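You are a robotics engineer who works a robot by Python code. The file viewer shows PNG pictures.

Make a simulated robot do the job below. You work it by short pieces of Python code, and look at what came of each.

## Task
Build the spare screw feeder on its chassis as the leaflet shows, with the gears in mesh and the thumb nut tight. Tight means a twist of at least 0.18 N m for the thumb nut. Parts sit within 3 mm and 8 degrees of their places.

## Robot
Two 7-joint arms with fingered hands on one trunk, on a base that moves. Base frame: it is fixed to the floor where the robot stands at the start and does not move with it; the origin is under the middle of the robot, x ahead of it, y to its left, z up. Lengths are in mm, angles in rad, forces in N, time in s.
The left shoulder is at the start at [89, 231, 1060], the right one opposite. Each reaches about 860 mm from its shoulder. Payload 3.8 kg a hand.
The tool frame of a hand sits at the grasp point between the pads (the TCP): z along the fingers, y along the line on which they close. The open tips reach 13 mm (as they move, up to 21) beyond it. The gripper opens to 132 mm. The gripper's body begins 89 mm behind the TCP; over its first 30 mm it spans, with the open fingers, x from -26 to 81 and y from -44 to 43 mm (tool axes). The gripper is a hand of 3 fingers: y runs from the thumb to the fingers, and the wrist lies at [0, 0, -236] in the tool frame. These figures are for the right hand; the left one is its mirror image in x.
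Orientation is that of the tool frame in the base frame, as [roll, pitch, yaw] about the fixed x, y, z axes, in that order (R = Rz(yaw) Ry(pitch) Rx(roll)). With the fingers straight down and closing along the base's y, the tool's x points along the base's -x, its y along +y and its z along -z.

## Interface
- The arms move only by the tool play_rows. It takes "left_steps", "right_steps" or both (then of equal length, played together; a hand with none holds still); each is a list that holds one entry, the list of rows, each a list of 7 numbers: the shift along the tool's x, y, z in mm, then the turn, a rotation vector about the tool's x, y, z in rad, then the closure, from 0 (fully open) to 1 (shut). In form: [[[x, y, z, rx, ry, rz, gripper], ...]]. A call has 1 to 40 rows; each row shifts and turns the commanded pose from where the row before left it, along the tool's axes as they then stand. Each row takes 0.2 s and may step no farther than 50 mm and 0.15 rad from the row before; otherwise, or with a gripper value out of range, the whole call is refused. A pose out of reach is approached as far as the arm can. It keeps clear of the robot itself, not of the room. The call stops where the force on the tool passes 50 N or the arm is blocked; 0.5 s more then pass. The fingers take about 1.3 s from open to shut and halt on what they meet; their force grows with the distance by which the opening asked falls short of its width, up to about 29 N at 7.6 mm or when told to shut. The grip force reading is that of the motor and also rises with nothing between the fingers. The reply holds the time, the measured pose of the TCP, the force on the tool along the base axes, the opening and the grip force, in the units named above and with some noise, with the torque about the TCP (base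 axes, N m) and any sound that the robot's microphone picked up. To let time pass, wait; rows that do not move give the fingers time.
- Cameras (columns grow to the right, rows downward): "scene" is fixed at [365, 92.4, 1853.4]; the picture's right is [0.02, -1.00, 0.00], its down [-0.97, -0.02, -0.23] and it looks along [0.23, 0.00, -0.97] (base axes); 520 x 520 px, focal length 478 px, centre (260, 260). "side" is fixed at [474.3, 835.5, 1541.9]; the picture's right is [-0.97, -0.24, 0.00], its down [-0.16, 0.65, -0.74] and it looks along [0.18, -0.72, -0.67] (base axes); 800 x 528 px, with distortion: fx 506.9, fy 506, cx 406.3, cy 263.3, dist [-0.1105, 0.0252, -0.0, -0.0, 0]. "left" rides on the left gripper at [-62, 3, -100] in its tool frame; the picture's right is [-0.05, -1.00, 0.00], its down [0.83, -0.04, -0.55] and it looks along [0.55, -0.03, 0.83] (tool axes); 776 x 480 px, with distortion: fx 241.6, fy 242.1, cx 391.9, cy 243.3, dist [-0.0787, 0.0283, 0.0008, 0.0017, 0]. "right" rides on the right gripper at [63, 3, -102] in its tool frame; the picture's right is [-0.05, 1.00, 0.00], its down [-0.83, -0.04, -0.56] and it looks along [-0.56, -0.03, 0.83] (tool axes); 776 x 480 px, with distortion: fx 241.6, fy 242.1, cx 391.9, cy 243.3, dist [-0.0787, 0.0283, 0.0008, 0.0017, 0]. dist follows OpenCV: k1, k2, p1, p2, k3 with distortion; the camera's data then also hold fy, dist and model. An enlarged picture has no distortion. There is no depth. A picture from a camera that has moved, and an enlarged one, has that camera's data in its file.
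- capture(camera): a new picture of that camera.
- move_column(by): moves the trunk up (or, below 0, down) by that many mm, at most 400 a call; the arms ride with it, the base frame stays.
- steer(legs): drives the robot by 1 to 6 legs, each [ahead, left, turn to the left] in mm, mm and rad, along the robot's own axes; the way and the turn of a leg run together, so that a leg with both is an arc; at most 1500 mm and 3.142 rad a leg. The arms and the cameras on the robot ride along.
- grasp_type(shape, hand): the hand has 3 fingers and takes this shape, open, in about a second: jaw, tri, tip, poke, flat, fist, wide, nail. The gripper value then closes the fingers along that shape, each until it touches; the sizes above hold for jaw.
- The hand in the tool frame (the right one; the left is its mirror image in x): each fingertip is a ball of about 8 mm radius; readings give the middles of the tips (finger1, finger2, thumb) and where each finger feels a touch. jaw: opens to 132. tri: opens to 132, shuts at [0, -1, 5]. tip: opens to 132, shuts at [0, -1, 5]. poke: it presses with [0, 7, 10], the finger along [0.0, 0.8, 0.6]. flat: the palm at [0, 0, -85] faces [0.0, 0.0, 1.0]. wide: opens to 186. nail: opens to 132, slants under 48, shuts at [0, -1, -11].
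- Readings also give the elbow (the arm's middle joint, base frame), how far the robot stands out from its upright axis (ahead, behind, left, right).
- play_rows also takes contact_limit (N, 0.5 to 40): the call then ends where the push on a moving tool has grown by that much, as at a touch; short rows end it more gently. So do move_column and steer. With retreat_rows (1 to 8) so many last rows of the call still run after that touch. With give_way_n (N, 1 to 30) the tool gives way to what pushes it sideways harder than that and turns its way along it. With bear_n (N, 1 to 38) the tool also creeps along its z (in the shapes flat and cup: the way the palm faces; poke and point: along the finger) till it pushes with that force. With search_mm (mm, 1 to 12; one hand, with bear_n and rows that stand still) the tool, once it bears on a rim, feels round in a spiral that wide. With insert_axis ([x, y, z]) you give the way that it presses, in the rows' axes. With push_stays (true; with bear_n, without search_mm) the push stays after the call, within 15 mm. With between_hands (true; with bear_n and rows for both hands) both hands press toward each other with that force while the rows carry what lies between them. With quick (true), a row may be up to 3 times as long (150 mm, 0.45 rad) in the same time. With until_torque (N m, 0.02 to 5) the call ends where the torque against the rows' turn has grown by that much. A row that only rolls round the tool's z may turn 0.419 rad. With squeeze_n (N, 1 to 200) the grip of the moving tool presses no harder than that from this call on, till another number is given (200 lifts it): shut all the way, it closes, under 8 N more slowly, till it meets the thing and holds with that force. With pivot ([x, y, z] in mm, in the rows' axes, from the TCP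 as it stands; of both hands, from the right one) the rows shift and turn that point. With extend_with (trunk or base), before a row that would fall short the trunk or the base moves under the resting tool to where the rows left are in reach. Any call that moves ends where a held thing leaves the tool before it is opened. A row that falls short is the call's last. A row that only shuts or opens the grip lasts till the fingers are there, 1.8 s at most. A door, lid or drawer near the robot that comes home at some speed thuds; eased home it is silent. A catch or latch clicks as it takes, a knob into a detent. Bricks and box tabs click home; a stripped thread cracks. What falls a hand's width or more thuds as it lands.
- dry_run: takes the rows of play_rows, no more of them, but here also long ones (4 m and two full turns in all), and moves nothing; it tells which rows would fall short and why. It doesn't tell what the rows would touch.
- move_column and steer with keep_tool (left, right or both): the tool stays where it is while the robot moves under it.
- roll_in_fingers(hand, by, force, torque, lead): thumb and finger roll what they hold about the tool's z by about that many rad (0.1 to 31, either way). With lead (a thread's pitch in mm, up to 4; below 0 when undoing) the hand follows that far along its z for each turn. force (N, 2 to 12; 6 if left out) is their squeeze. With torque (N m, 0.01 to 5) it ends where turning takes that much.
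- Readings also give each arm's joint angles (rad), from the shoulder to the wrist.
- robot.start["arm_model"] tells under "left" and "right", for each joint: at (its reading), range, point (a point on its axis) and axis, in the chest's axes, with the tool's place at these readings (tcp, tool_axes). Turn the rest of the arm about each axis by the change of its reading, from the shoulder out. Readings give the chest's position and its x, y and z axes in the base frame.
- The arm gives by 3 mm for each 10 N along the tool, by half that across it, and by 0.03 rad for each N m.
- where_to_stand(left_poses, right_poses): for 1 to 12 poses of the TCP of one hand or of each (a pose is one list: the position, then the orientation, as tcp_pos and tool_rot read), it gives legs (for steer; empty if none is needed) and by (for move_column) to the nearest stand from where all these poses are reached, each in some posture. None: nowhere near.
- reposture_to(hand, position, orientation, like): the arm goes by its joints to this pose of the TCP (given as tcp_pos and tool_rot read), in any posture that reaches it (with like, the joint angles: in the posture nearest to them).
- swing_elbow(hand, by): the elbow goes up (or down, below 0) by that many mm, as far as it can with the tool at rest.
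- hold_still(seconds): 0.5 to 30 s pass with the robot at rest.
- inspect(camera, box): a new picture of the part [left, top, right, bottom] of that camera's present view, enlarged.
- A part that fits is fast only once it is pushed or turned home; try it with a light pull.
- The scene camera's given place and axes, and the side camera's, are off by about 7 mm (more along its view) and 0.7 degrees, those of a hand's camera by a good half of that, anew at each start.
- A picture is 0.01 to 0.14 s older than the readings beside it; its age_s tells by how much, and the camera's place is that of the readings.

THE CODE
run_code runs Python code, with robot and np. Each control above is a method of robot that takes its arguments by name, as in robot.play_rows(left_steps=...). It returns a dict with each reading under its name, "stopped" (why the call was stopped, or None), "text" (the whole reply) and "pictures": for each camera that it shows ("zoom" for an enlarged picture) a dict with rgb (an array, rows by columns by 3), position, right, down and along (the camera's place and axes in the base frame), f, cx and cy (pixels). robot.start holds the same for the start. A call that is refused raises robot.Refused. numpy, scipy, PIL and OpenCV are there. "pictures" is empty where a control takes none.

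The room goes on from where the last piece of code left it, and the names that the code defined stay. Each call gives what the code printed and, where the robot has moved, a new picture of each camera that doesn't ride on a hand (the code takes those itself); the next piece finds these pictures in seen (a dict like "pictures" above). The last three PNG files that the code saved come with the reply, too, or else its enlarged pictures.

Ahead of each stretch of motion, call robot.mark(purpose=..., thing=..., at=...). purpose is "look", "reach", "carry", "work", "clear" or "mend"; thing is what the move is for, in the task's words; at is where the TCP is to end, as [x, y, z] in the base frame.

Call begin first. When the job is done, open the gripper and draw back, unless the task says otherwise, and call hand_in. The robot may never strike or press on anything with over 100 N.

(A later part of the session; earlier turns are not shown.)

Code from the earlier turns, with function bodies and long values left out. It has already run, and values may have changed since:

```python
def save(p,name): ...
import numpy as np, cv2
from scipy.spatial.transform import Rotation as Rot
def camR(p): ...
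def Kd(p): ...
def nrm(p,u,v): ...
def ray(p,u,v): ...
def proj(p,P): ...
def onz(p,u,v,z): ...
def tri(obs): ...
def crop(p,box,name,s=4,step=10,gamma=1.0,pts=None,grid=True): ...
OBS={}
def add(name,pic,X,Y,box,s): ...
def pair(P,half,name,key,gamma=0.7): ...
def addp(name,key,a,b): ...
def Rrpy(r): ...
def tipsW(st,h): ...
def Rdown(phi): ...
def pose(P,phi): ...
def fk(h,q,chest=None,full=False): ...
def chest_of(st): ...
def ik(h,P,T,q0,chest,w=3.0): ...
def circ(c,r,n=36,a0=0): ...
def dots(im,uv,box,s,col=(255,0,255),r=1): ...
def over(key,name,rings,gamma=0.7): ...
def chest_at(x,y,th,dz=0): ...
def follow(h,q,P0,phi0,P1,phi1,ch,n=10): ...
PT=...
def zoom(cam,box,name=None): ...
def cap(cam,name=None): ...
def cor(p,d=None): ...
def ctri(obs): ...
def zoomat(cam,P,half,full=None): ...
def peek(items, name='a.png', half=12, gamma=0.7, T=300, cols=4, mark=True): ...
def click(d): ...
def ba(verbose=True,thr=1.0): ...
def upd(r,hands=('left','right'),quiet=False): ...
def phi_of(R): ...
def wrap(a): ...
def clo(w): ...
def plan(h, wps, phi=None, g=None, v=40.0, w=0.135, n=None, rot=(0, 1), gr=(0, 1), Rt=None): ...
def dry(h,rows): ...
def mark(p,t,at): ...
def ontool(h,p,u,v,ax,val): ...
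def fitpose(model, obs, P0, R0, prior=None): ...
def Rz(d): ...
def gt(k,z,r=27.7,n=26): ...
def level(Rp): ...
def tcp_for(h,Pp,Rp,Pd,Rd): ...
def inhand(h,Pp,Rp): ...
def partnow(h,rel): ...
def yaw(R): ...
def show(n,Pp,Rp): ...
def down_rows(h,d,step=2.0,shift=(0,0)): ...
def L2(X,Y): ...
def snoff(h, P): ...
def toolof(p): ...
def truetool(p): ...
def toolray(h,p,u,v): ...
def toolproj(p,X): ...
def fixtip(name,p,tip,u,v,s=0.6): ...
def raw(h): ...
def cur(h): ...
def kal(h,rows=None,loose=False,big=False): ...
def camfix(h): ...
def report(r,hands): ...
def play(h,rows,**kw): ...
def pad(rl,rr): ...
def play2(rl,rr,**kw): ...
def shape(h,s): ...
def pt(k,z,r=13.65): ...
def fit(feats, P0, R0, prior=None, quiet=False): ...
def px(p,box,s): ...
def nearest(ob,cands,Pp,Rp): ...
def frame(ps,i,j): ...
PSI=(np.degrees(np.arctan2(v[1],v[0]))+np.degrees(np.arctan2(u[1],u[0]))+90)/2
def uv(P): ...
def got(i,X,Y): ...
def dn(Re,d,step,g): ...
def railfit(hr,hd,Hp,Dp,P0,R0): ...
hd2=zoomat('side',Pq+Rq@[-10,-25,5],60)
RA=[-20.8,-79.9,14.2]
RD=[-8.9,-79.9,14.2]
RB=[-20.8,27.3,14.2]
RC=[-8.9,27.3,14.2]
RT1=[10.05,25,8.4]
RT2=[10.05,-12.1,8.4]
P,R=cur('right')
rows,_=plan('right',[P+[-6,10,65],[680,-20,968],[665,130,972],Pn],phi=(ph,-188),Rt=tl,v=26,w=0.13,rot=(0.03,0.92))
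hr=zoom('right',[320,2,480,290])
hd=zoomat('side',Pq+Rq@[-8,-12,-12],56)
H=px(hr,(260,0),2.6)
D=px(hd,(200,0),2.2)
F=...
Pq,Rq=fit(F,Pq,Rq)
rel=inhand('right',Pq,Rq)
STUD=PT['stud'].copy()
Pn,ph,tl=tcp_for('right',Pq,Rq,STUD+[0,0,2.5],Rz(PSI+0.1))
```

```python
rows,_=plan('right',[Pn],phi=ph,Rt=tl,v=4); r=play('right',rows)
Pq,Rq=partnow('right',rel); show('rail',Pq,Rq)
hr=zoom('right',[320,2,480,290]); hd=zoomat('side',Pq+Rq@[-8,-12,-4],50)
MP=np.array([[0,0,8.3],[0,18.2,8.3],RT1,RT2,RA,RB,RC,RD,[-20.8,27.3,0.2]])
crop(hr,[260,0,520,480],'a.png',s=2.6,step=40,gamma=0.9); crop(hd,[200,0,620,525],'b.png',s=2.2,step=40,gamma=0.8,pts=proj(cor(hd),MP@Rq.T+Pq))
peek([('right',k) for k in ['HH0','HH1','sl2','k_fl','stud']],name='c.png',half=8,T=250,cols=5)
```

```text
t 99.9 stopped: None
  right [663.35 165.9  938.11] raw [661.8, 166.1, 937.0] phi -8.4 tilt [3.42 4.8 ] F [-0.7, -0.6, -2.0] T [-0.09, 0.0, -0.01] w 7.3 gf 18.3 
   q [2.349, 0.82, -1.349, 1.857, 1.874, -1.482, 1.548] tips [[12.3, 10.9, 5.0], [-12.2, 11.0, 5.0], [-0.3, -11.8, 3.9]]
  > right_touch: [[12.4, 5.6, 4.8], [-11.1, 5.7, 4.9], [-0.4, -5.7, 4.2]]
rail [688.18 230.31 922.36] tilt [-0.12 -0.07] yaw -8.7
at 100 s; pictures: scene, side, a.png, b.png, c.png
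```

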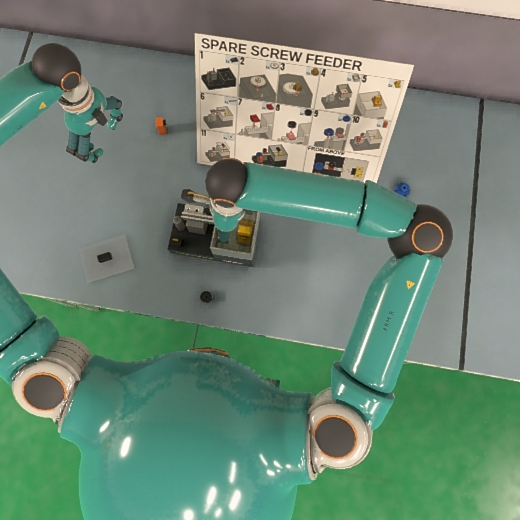

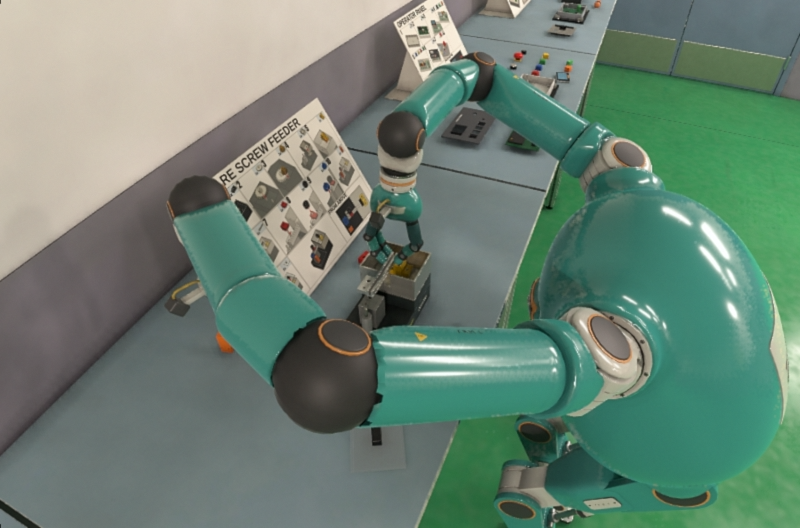

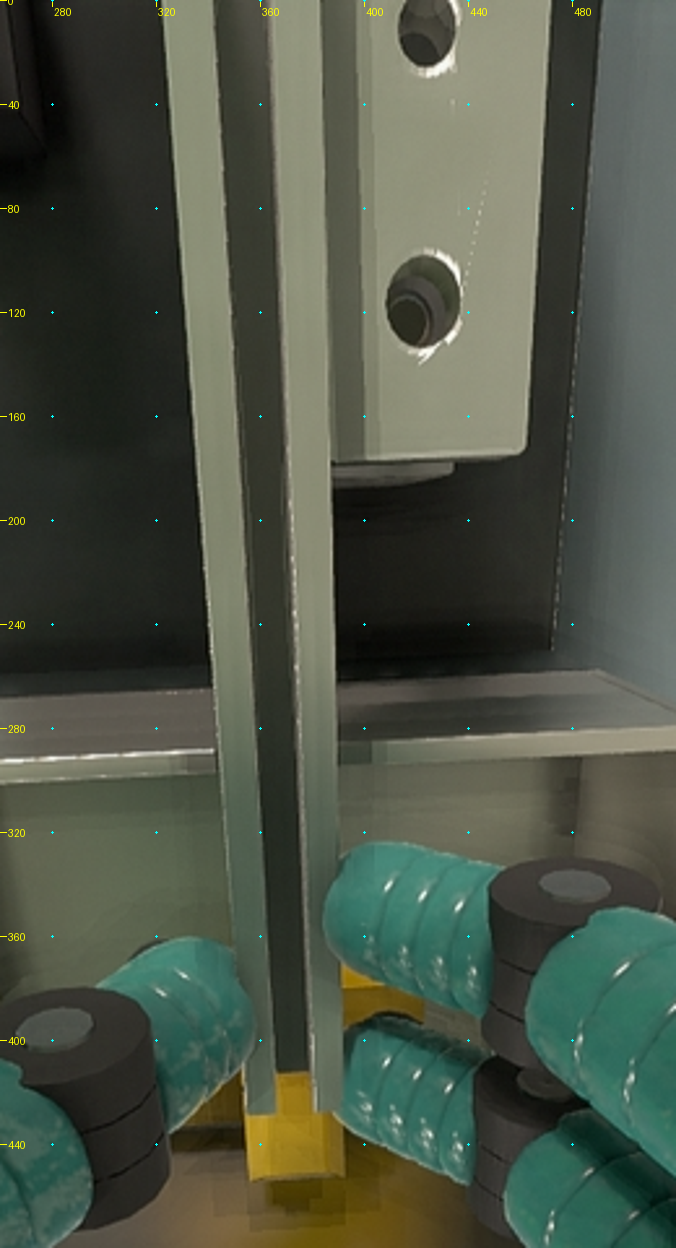

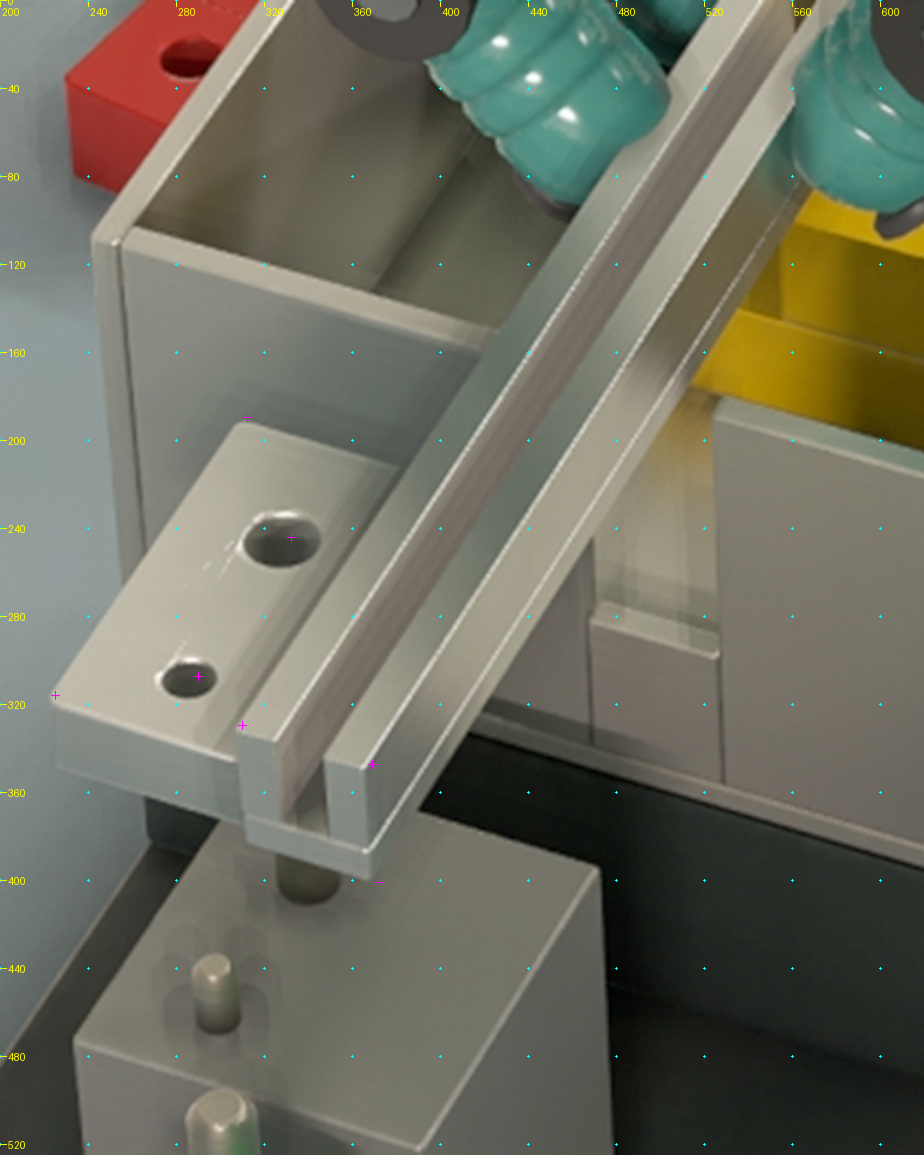

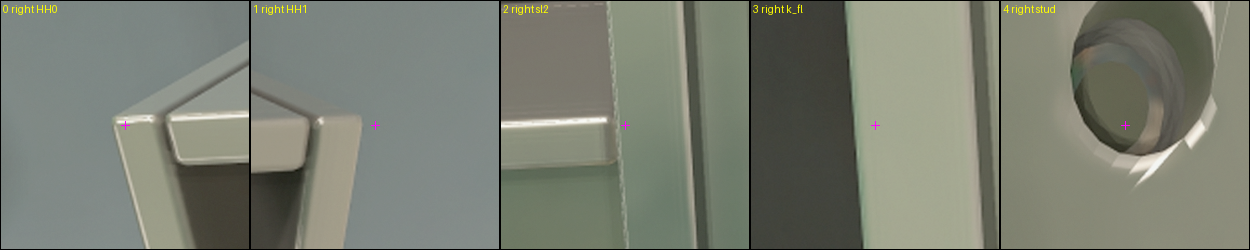

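```python
click({0:(112,117),1:(362,115),2:(618,116),4:(1112,106)}); H=px(hr,(260,0),2.6); D=px(hd,(200,0),2.2); ba(False); camfix('right')
F=[('p',[0,0,8.3],H(423,302)),('p',[0,18.2,8.3],H(427,31)),('p',RT2,H(526,455)),('p',RA,H(247,1114)),('p',RD,H(343,1111)),
('p',[0,0,8.3],D(281,540)),('p',[0,18.2,8.3],D(188,678)),('p',RT1,D(50,701)),('p',RT2,D(242,421)),('p',RC,D(238,733)),('p',RB,D(367,770)),('p',[-20.8,27.3,0.2],D(372,880)),('p',[-8.9,27.3,0.2],D(247,840)),('l',(RA,RB),D(700,257))]
Pq,Rq=fit(F,Pq,Rq); show('rail',Pq,Rq); rel=inhand('right',Pq,Rq); STUD=PT['stud'].copy(); print(STUD-Pq)
Pn,ph,tl=tcp_for('right',Pq,Rq,STUD+[0,0,1.0],Rz(PSI+0.1)); print(Pn-cur('right')[0],ph,np.degrees(tl),uv(Pn))
```

```text
errs [0.13 0.28 0.12 0.13 0.29 0.45 0.35 0.2  0.21 0.39 0.28 0.49 0.59 0.03] sd [0.08 0.09 0.13 0.16 0.37 0.08]
rail [688.71 230.15 921.76] tilt [0.11 0.31] yaw -9.1
[ 0.04 -0.   -1.87]
[ 0.03 -0.09 -1.26] -8.502294277548783 [-2.7   5.53 -0.13] [-15.07   0.39 936.7 ]
at 100 s; pictures: none, as the robot has not moved
```

```python
rows=down_rows('right',8,1.6)+down_rows('right',18,3.0)+down_rows('right',9,1.5)
r=play('right',rows,contact_limit=4)
Pq,Rq=partnow('right',rel); show('rail',Pq,Rq)
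hd=zoomat('side',Pq+Rq@[-8,-15,8],52); crop(hd,[200,0,620,525],'b.png',s=2.2,step=40,gamma=0.8,pts=proj(cor(hd),MP@Rz(PSI).T+np.r_[STUD[:2],888]))
hr=zoom('right',[320,2,480,290]); crop(hr,[260,0,520,480],'a.png',s=2.0,step=40,gamma=0.9);
```

```text
t 103.6 stopped: None
  right [663.55 166.12 902.87] raw [663.3, 166.9, 902.8] phi -8.4 tilt [3.49 4.79] F [0.3, -0.4, -1.2] T [-0.08, 0.02, -0.03] w 7.2 gf 17.9 
   q [2.292, 0.81, -1.381, 1.894, 1.805, -1.433, 1.573] tips [[12.3, 10.9, 5.0], [-12.2, 11.0, 5.0], [-0.3, -11.8, 3.9]]
  > right_touch: [[11.6, 6.0, 5.4], [-10.6, 5.9, 5.3], [-0.2, -6.8, 4.6]]
rail [688.71 230.4  886.75] tilt [-0.01  0.28] yaw -9.0
at 104 s; pictures: scene, side, b.png, a.png
```

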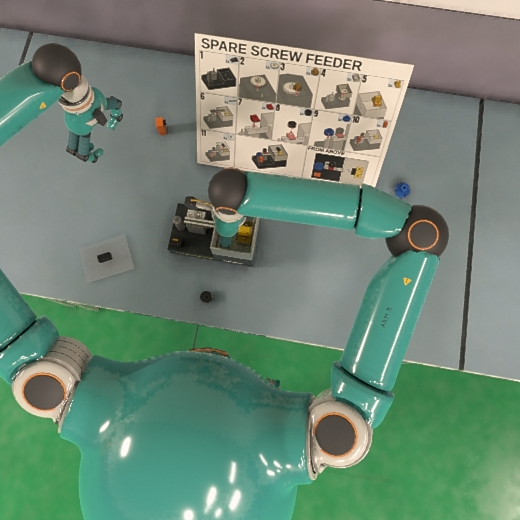

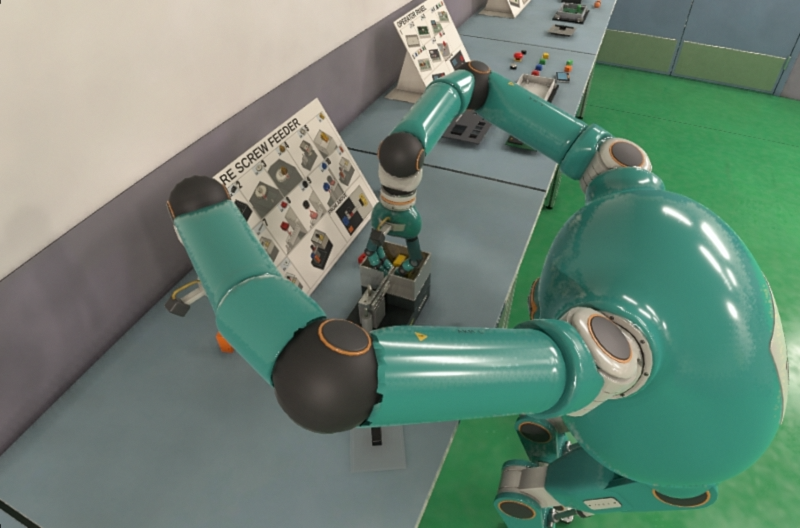

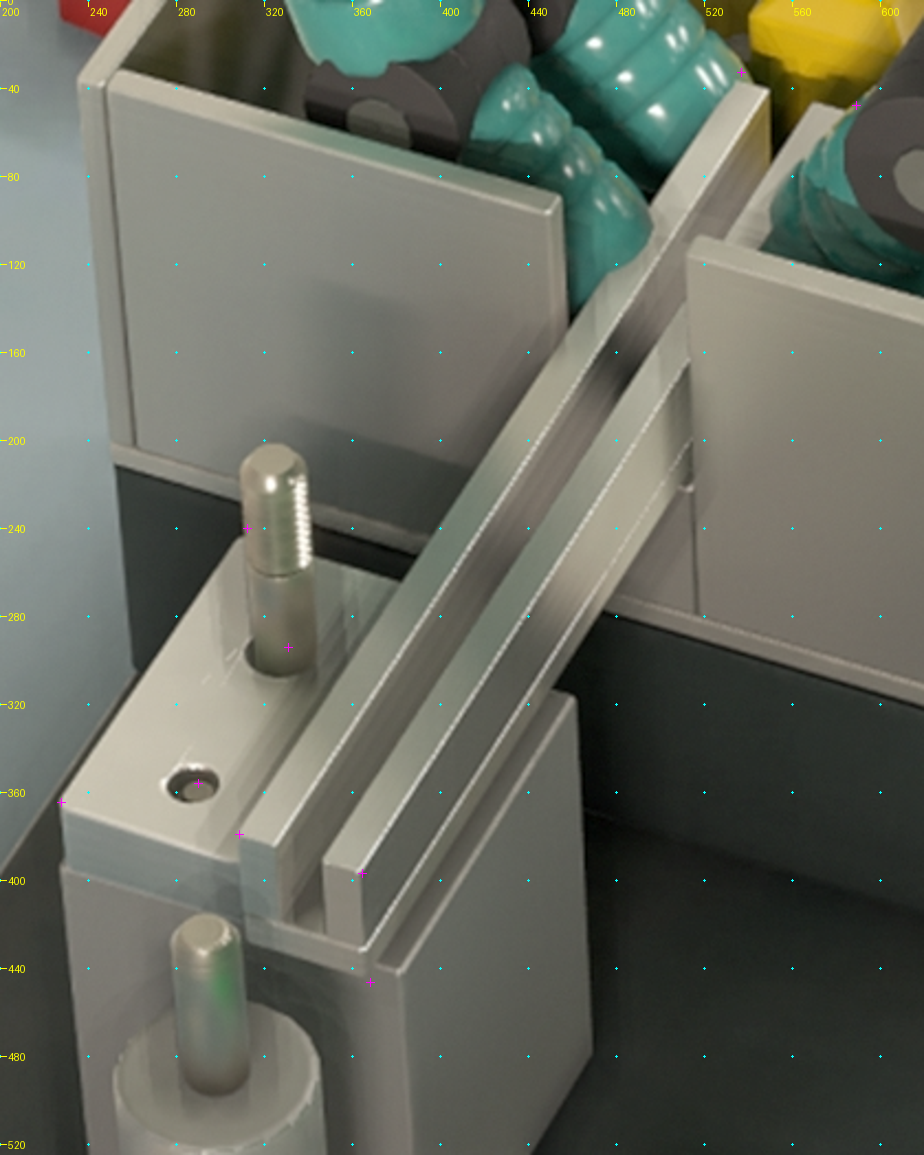

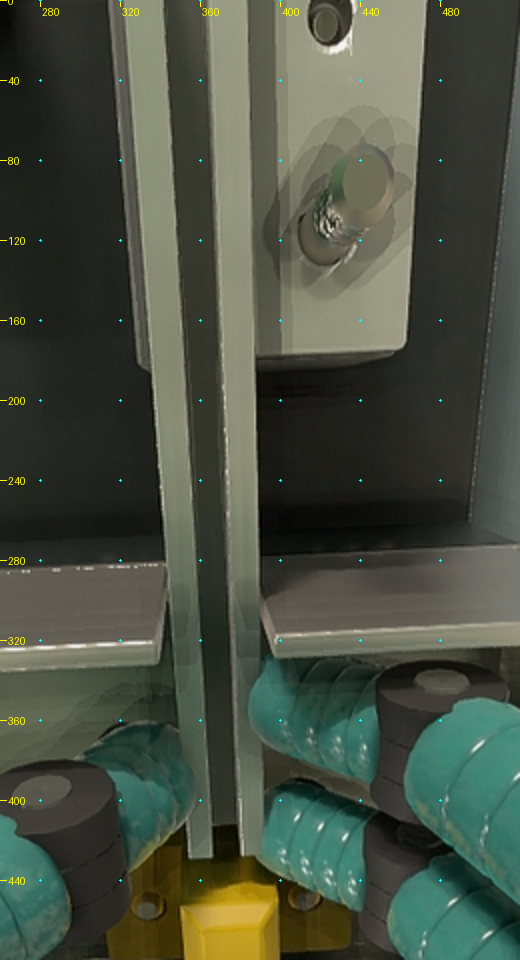

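```python
P,R=cur('right'); mark('clear','rail',P+[0,0,45]); g=clo(20)
r=play('right',[[0,0,0,0,0,0,g]]+[[float(x) for x in R.T@[0,0,d]]+[0,0,0,g] for d in (5,14,22)])
b=(PT['r3']-PT['r2']+PT['r4']-PT['r1'])/2; BPHI=np.degrees(np.arctan2(-b[1],-b[0])); Rb=Rz(BPHI); print(BPHI)
for k in ['r1','r2','r3','r4','r2b']: print(k,Rb.T@(PT[k]-PT['red']))
gp=PT['red']+Rb@[-6,0,0]
mark('reach','red brush',np.r_[gp[:2],816])
rows,_=plan('right',[[700,115,958],[752,52,915],np.r_[gp[:2],856]],phi=BPHI,g=clo(46),v=30,rot=(0.0,0.85)); dry('right',rows); print(len(rows))
r=play('right',rows)
hr=zoom('right',[330,140,450,260]); crop(hr,[140,0,640,480],'a.png',s=2.4,step=40,gamma=0.8)
hd=zoomat('side',STUD+[-8,-20,-20],55); crop(hd,[160,0,660,525],'b.png',s=1.8,gamma=0.8,grid=False);
```

```text
t 105.7 stopped: None
  right [663.2  165.95 943.58] raw [662.6, 165.1, 942.7] phi -8.5 tilt [3.44 4.93] F [0.1, 0.3, -0.3] T [0.0, 0.0, 0.03] w 19.3 gf 0.0 
   q [2.344, 0.824, -1.342, 1.855, 1.876, -1.487, 1.543] tips [[11.6, 18.3, 4.2], [-11.4, 17.6, 5.9], [-0.2, -19.9, 4.5]]
71.9836364431644
r1 [ 9.64 -9.78  0.1 ]
r2 [ 9.78  9.57 -0.43]
r3 [-21.01   9.46  -0.99]
r4 [-20.88  -9.66  -0.59]
r2b [  9.55   9.35 -14.32]
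dry: every row is in reach
right fingertips at the last pose, as now bent (base frame): [[754.0, 63.0, 851.0], [777.0, 56.0, 850.0], [754.0, 25.0, 852.0]]
15
t 109.1 stopped: None
  right [760.36  42.77 856.16] raw [760.6, 42.8, 856.3] phi 71.9 tilt [ 0.04 -0.1 ] F [-0.2, -0.8, 0.7] T [0.03, 0.01, -0.01] w 44.3 gf 0.1 
   q [2.094, 0.911, -1.34, 1.578, 1.703, -1.578, -0.278] tips [[12.3, 31.3, 6.2], [-11.8, 30.1, 5.9], [-0.7, -31.6, 3.9]]
at 109 s; pictures: scene, side, a.png, b.png
```

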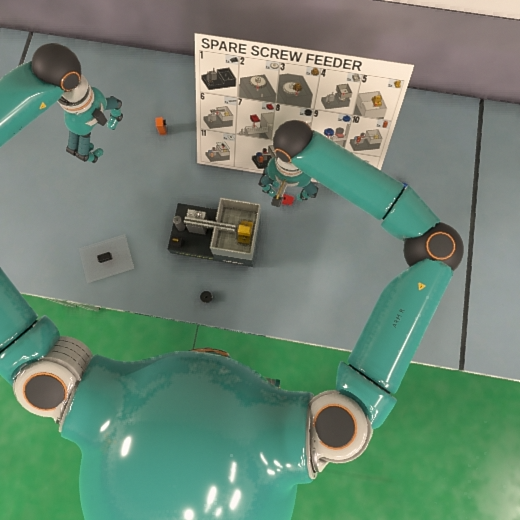

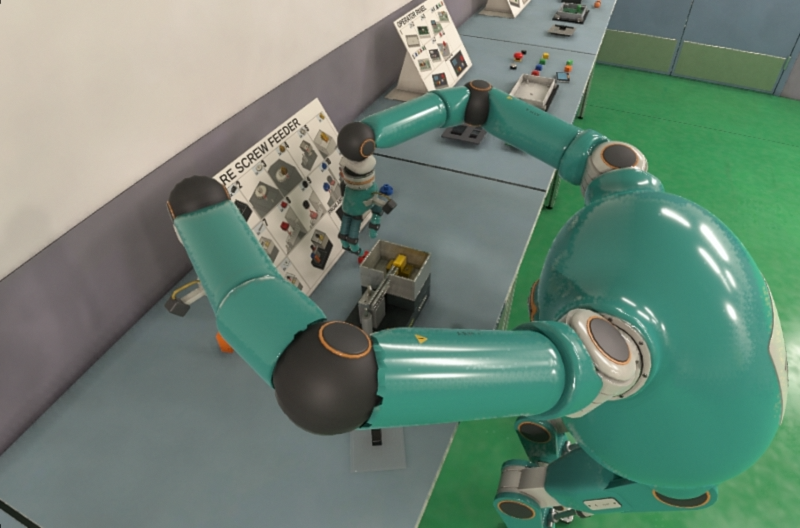

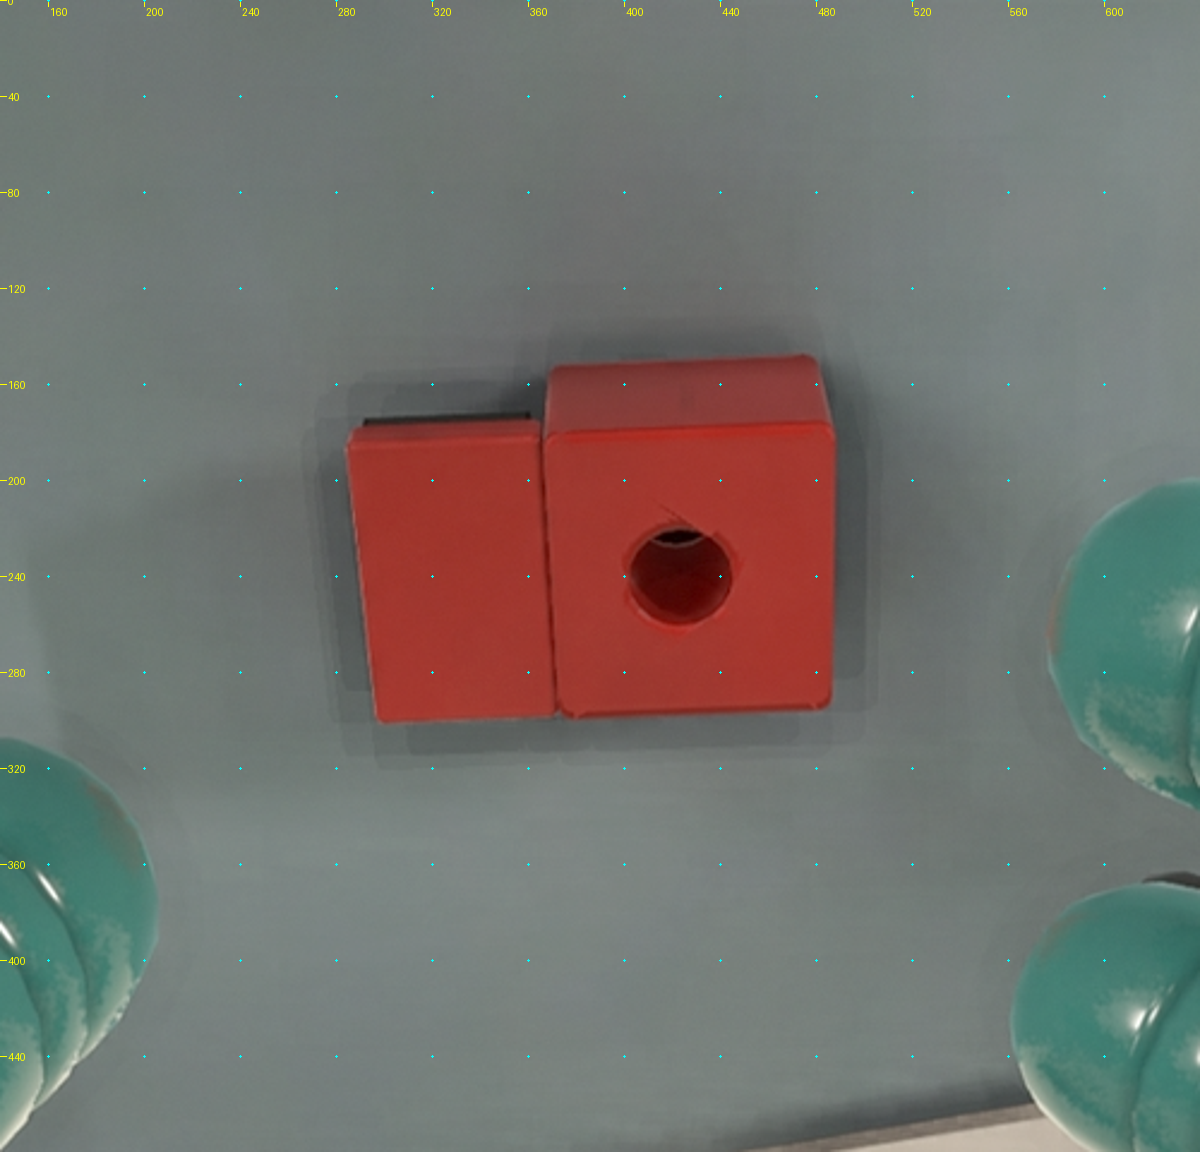

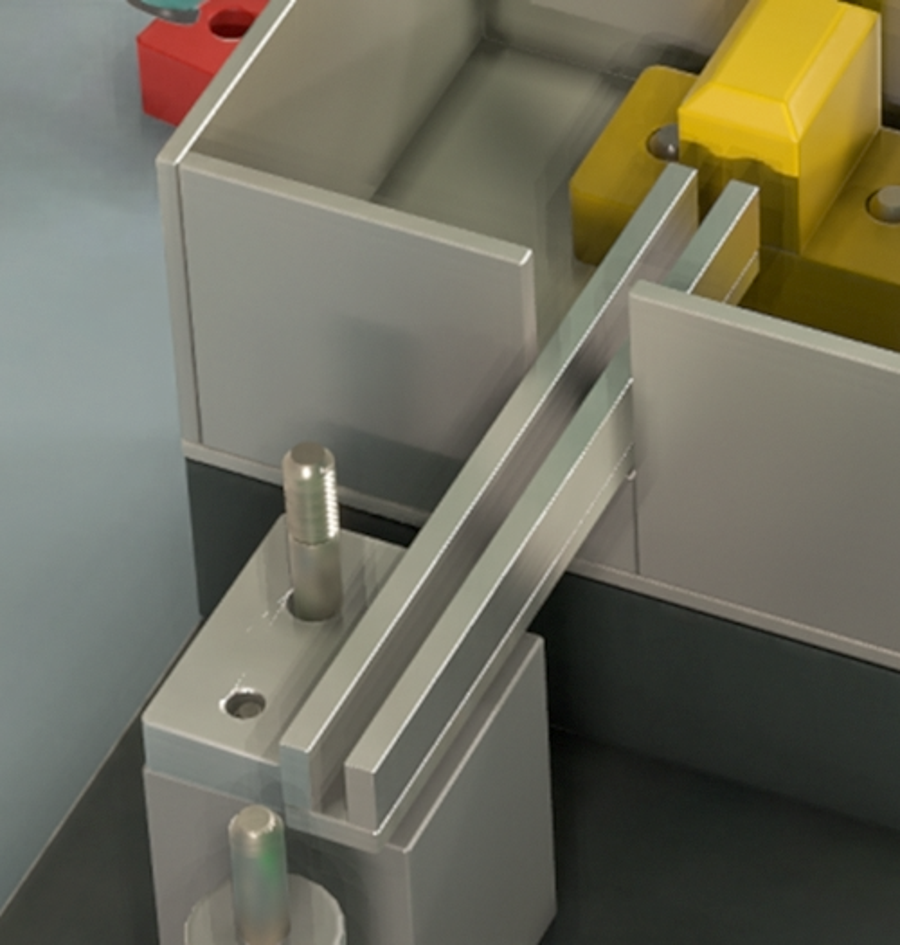

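```python
H=px(hr,(140,0),2.4)
for k,q in dict(red=(681,574),r2=(836,425),r1=(832,709),r3=(346,441),r4=(377,723)).items(): OBS[k].append(H(*q))
ba(); P,R=camfix('right'); print(P)
E=[onz(cor(hr),*H(*q)[1:],814.2) for q in [(836,425),(832,709),(346,441),(377,723),(545,433),(560,716)]]
b=(E[0]-E[2]+E[1]-E[3]); BPHI=np.degrees(np.arctan2(b[1],b[0])); Rb=Rz(BPHI); print(BPHI,[(Rb.T@(e-PT['red'])) for e in E])
gp=PT['red']+Rb@[-5.6,0,0]; gp[2]=815.9
rows,_=plan('right',[gp],phi=BPHI,g=clo(40),v=13); r=play('right',rows)
r=play('right',[[0,0,0,0,0,0,1.0]]*3,squeeze_n=10)
hr=zoom('right',[330,160,450,280]); crop(hr,[140,0,640,480],'a.png',s=2.0,step=40,gamma=0.8)
```

```text
scene [ 2.17 -0.97  0.7  -0.54 -6.83  4.95]
side [ 2.76 -2.13  3.78  0.51 -0.27  3.92]
left [ -0.5   -0.16 -11.97   0.1    3.4    3.64]
right [ 0.58 -0.32  5.97  2.91  1.78 -1.14]
rms 0.18 big: []
stop noise max [1.01 0.83 0.87 1.45 1.6  1.15]
[760.28  42.32 855.87]
71.04989084288144 [array([ 9.77,  9.66, -0.19]), array([ 9.88, -9.99, -0.19]), array([-20.87,   9.66,  -0.19]), array([-20.74, -10.  ,  -0.19]), array([-8.39,  9.76, -0.19]), array([-8.39, -9.89, -0.19])]
t 110.4 stopped: None
  right [759.3   42.43 815.99] raw [758.2, 43.5, 816.0] phi 71.3 tilt [-0.03  0.01] F [0.2, 0.5, 0.7] T [0.0, 0.0, -0.01] w 40.4 gf 0.0 
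   q [2.028, 0.899, -1.36, 1.595, 1.646, -1.518, -0.258] tips [[11.8, 27.9, 5.5], [-11.3, 28.1, 6.5], [0.2, -28.6, 3.3]]
t 111.7 stopped: None
  right [759.3   42.43 815.99] raw [758.3, 43.3, 816.4] phi 71.3 tilt [0.   0.01] F [-0.2, 0.5, 0.2] T [-0.03, 0.03, 0.0] w 26.9 gf 10.0 
   q [2.028, 0.899, -1.36, 1.597, 1.646, -1.518, -0.258] tips [[12.2, 21.2, 5.0], [-11.4, 21.1, 5.3], [0.8, -22.5, 3.7]]
  > left_mean force: [0.0, 0.28, 0.0]
  > right_mean force: [-0.02, -0.12, 0.01]
  > right_touch: [[7.3, 15.9, 5.7], [-10.6, 15.6, 5.5], [-0.9, -15.1, 4.1]]
at 112 s; pictures: scene, side, a.png
```

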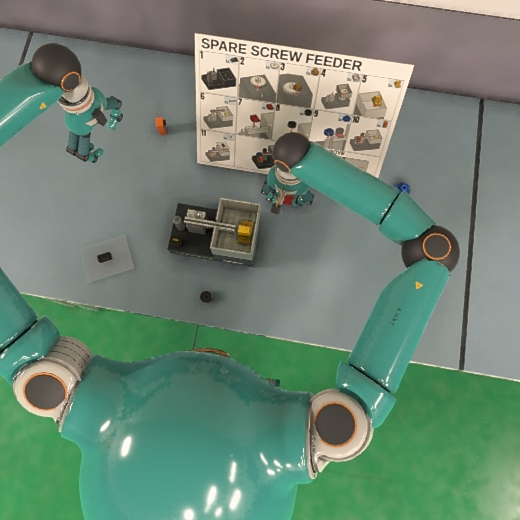

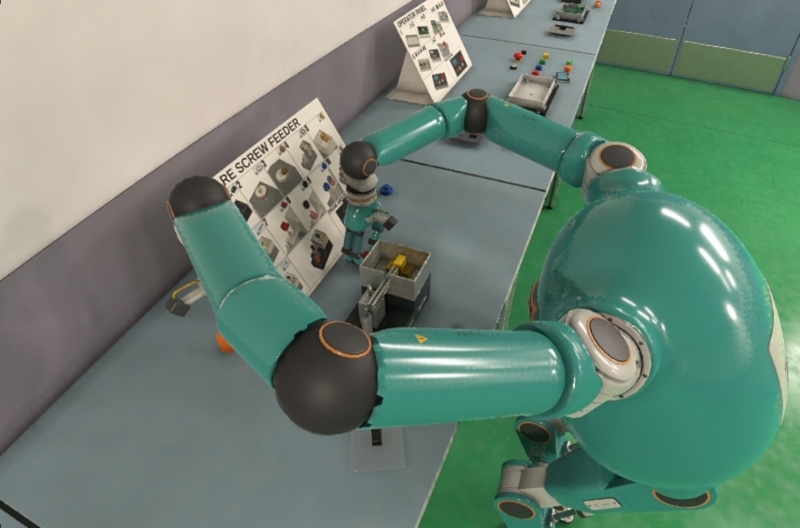

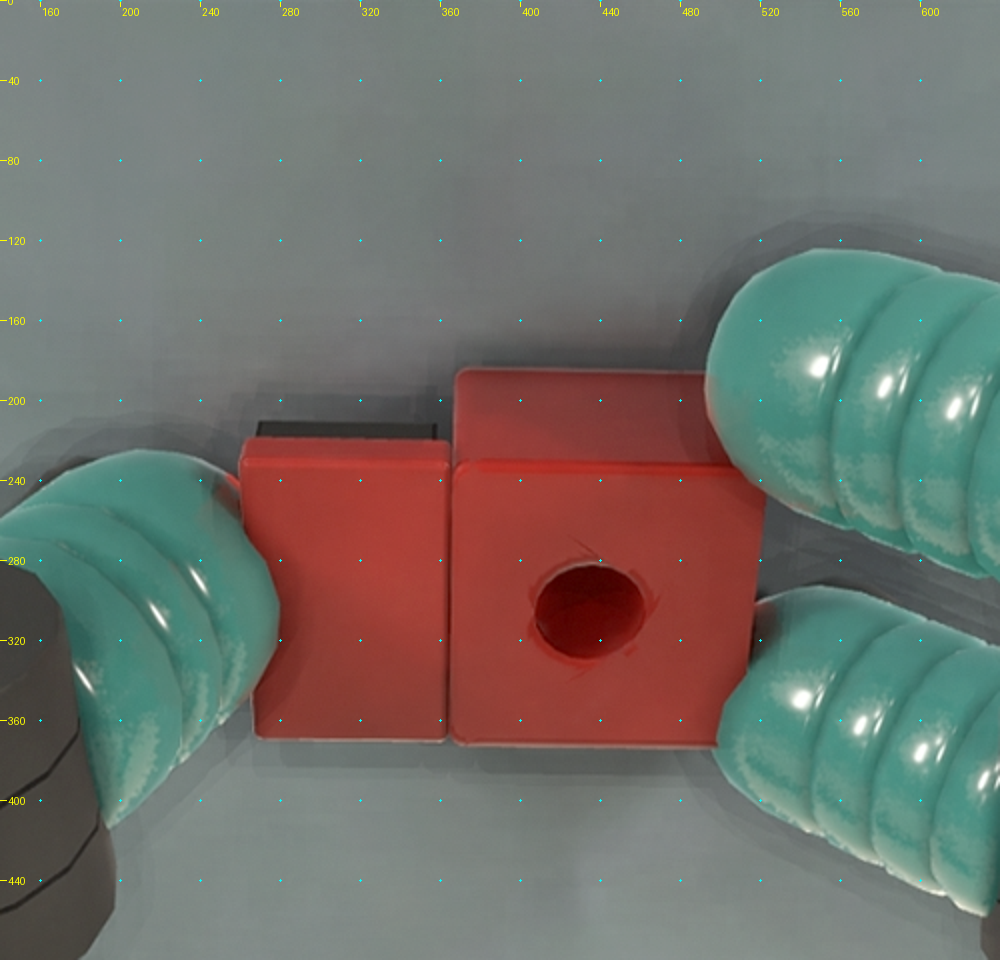

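```python
H=px(hr,(140,0),2.0)
BT=14.0
def redfeats(H,q):
    return [('p',[0,0,BT],H(*q[0])),('p',[-20.8,9.8,BT],H(*q[1])),('p',[-20.8,-9.8,BT],H(*q[2])),('p',[-8.4,9.8,BT],H(*q[3])),('p',[-8.4,-9.8,BT],H(*q[4])),('p',[-8.4,9.8,0],H(*q[5])),('l',([0,9.8,BT],[9,9.8,BT]),H(*q[6])),('l',([0,-9.8,BT],[9,-9.8,BT]),H(*q[7])),('l',([9.8,-5,BT],[9.8,5,BT]),H(*q[8]))]
q=[(590,611),(240,456),(253,740),(453,461),(449,745),(455,367),(700,464),(700,748),(760,550)]
Pb,Rbb=fit(redfeats(H,q),PT['red']-[0,0,BT],Rb,prior=[3,3,0.5,0.02,0.02,0.2]); show('red',Pb,Rbb); rel=inhand('right',Pb,Rbb); print(rel[0])
Pn,ph,tl=tcp_for('right',Pb,Rbb,STUD+[0,0,14],Rz(PSI)); print(Pn,ph,np.degrees(tl))
mark('carry','red brush',Pn-[0,0,37]); P,R=cur('right')
rows,_=plan('right',[P+[0,0,70],[742,110,955],Pn+[12,-20,16],Pn],phi=ph,Rt=tl,v=28,rot=(0.15,0.92)); dry('right',rows); print(len(rows))
r=play('right',rows)
Pb,Rbb=partnow('right',rel); show('red',Pb,Rbb)
hr=zoom('right',[330,160,450,280]); crop(hr,[140,0,640,480],'a.png',s=2.0,step=40,gamma=0.8)
hd=zoomat('side',Pb+[-4,0,-8],36); crop(hd,[160,0,660,525],'b.png',s=2,step=40,gamma=0.8)
peek([('right',k) for k in ['HH0','HH1','HH2','HH3','post','dowel','k_fl','k_fr']],name='c.png',half=8,T=250,cols=4)
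```

```text
errs [0.02 0.09 0.02 0.06 0.13 0.07 0.12 0.06 0.1 ] sd [0.25 0.18 0.35 0.61 0.59 0.38]
red [763.73  47.02 800.84] tilt [-1.5   1.48] yaw 66.8
[-2.72  5.77 15.16]
[682.93 232.85 949.03] -4.637577543658412 [-0.94  1.9  -0.02]
dry: every row is in reach
right fingertips at the last pose, as now bent (base frame): [[705.0, 243.0, 945.0], [703.0, 219.0, 945.0], [661.0, 235.0, 945.0]]
16
t 115.2 stopped: None
  right [683.38 232.21 949.5 ] raw [682.5, 231.8, 949.5] phi -4.5 tilt [0.99 1.9 ] F [-0.1, 0.5, -0.3] T [0.04, 0.03, -0.01] w 26.6 gf 9.6 
   q [2.412, 0.569, -1.351, 1.552, 1.909, -1.576, 1.442] tips [[11.1, 19.9, 5.4], [-11.4, 21.1, 5.3], [0.8, -22.5, 3.7]]
  > right_touch: [[6.7, 17.3, 4.5], [-10.6, 15.1, 5.3], [-1.9, -14.4, 4.8]]
red [689.18 229.54 934.35] tilt [ 0.1  -0.08] yaw -9.1
at 115 s; pictures: scene, side, a.png, b.png, c.png
```

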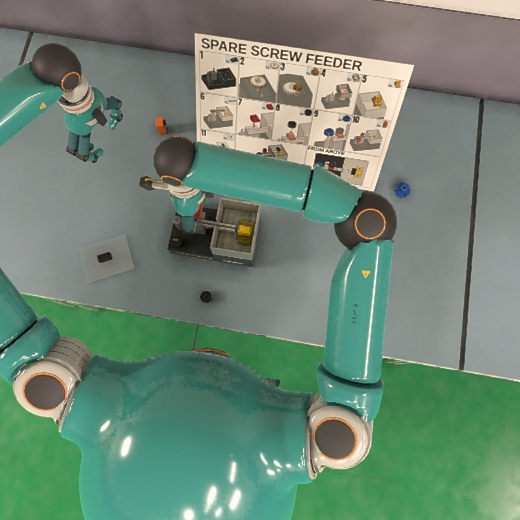

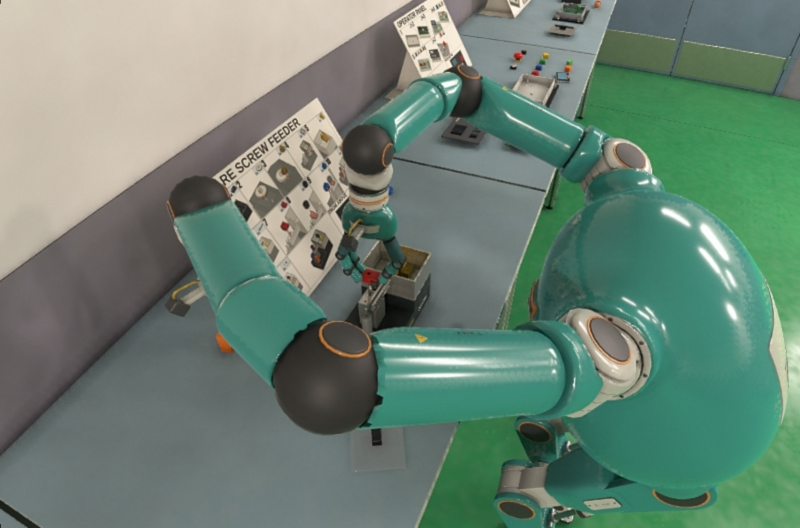

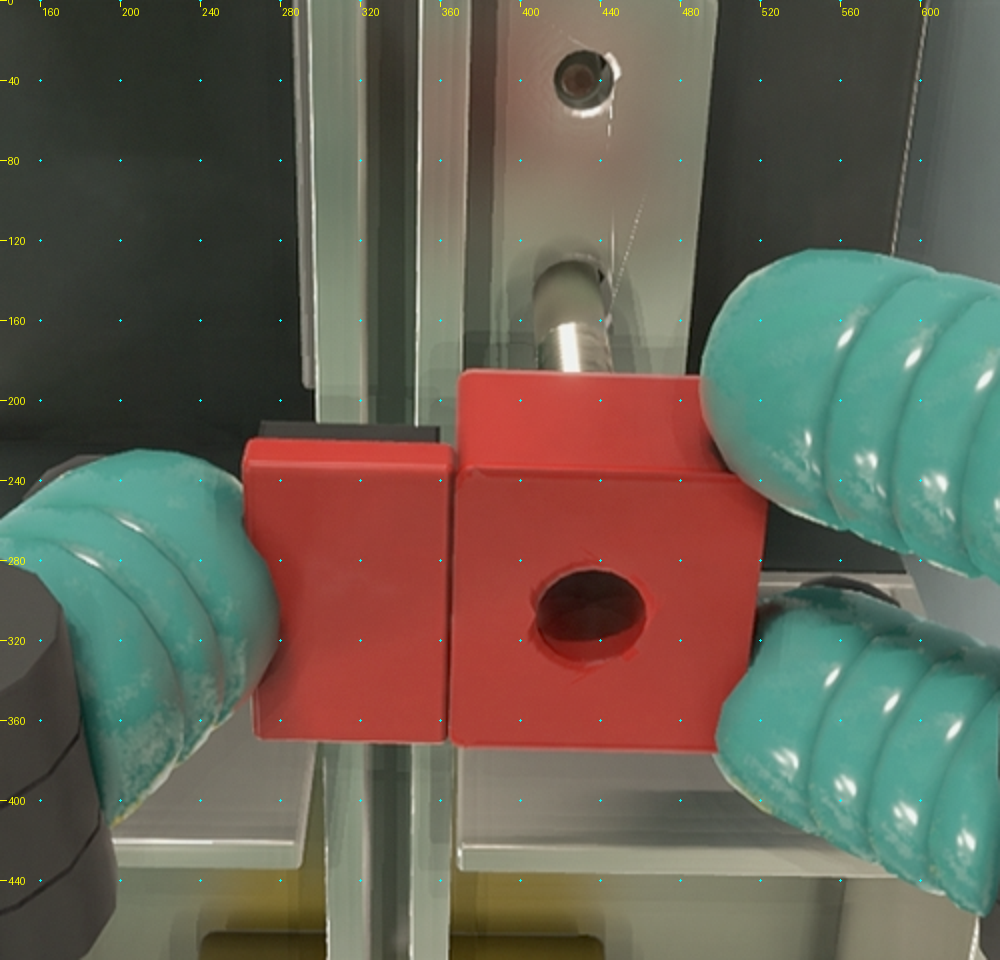

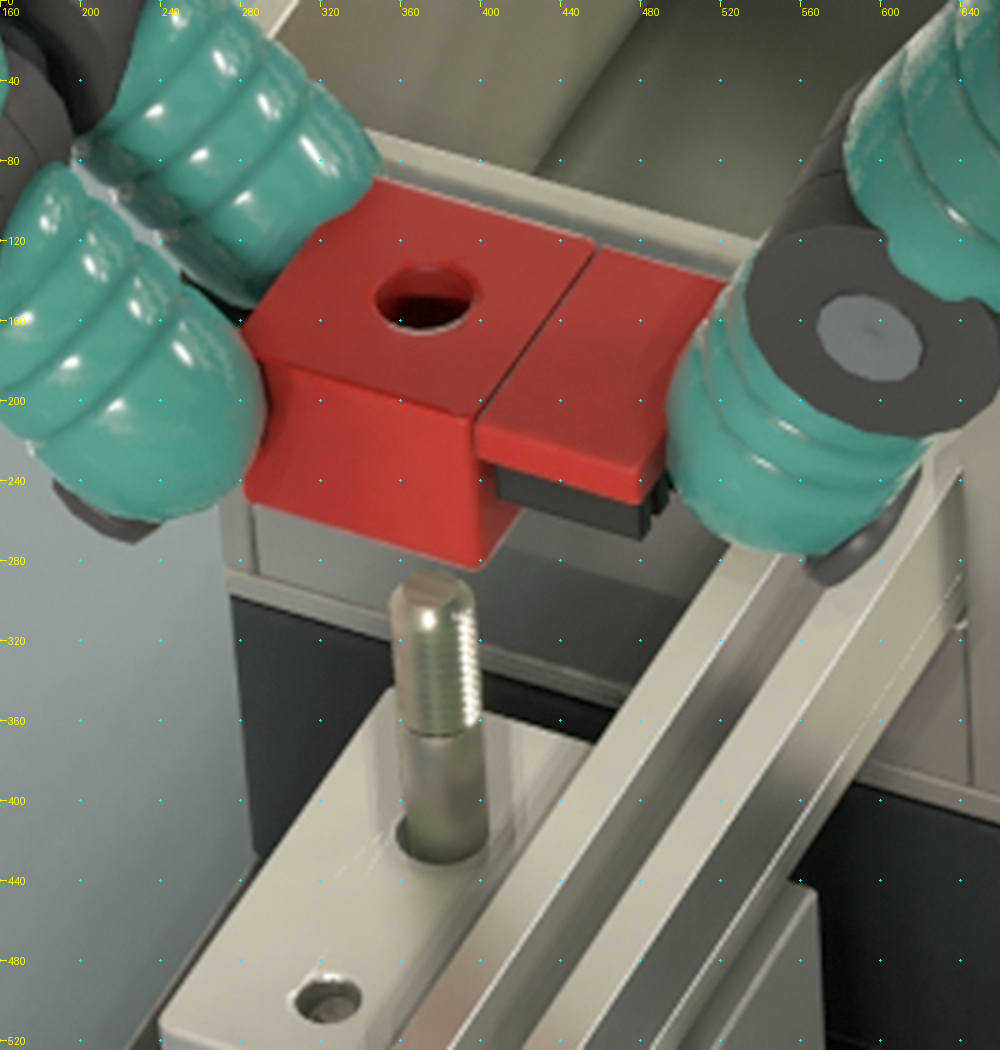

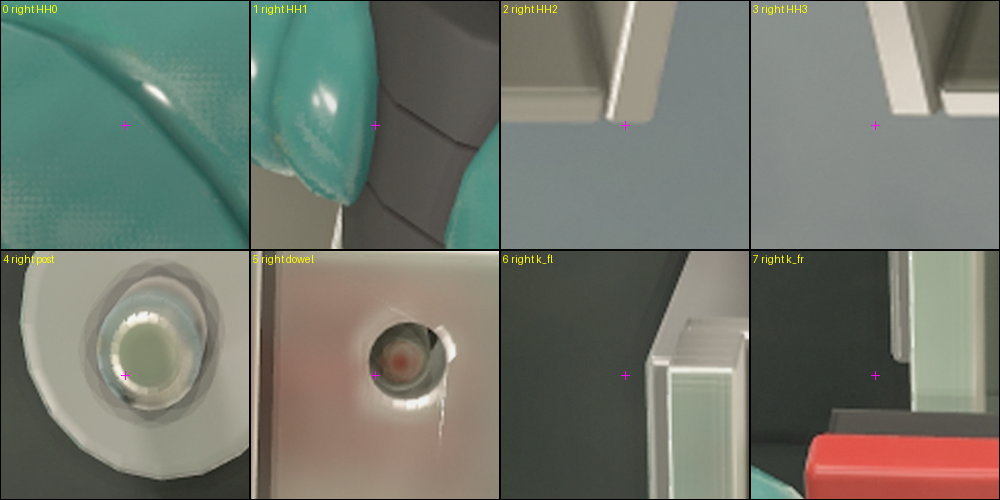

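```python
click({2:(653,124),3:(892,115),4:(149,355),5:(400,361),6:(647,359),7:(893,362)})
H=px(hr,(140,0),2.0); D=px(hd,(160,0),2); OBS['stud'].append(D(431,592)); ba(False); camfix('right')
q=[(592,616),(244,458),(255,741),(456,465),(450,747),(459,369),(700,474),(700,751),(763,550)]
F=redfeats(H,q)+[('p',[0,0,BT],D(425,298)),('p',[-8.4,9.8,BT],D(473,419)),('p',[-8.4,-9.8,BT],D(596,240)),('p',[-8.4,9.8,0],D(480,570)),('p',[9.8,9.8,0],D(245,499)),('p',[-20.8,9.8,BT],D(639,471))]
Pb,Rbb=fit(F,Pb,Rbb); show('red',Pb,Rbb); rel=inhand('right',Pb,Rbb); STUD=PT['stud'].copy(); print(STUD)
Pn,ph,tl=tcp_for('right',Pb,Rbb,STUD+[0,0,2.0],Rz(PSI)); print(Pn,ph,np.degrees(tl))
rows,_=plan('right',[Pn],phi=ph,Rt=tl,v=4.5); Re=Rdown(ph)@Rot.from_rotvec(tl).as_matrix()
rows+=[[0,0,0,0,0,0,1.0]]+dn(Re,6,1.5,1.0)+dn(Re,12,3,1.0)+dn(Re,10,1.7,1.0)
r=play('right',rows,contact_limit=3.5); Pb,Rbb=partnow('right',rel); show('red',Pb,Rbb)
hr=zoom('right',[330,160,450,280]); crop(hr,[140,0,640,480],'a.png',s=1.6,step=40,gamma=0.8)
hd=zoomat('side',Pb+[-4,0,8],30); crop(hd,[160,0,660,525],'b.png',s=1.8,step=40,gamma=0.8);
```

```text
errs [0.08 0.24 0.11 0.13 0.03 0.19 0.02 0.06 0.23 0.15 0.28 0.09 0.13 0.28 0.18] sd [0.1  0.15 0.17 0.45 0.39 0.29]
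red [688.31 229.53 932.94] tilt [ 0.04 -0.38] yaw -9.4
[688.88 230.22 919.85]
[683.63 232.58 938.13] -4.286355262974847 [-0.85  1.55 -0.01]
t 117.7 stopped: stopped in row 10 (right hand): the force on the tool changed by as much as was asked; the commanded pose now lies on the row's line, as far along as the tool got
  right [683.36 232.67 935.81] raw [682.8, 232.9, 935.7] phi -4.5 tilt [0.93 1.41] F [-0.2, 0.0, 1.3] T [-0.02, -0.02, 0.01] w 23.4 gf 10.5 
   q [2.395, 0.559, -1.361, 1.56, 1.888, -1.564, 1.45] tips [[11.7, 15.4, 3.2], [-11.6, 20.8, 6.1], [0.3, -17.8, 2.2]]
  > right_touch: [[4.6, 12.8, 3.2], [-10.6, 17.7, 5.2], [-1.8, -12.2, 1.5]]
red [688.59 230.27 919.53] tilt [0.04 0.07] yaw -9.3
at 118 s; pictures: scene, side, a.png, b.png
```

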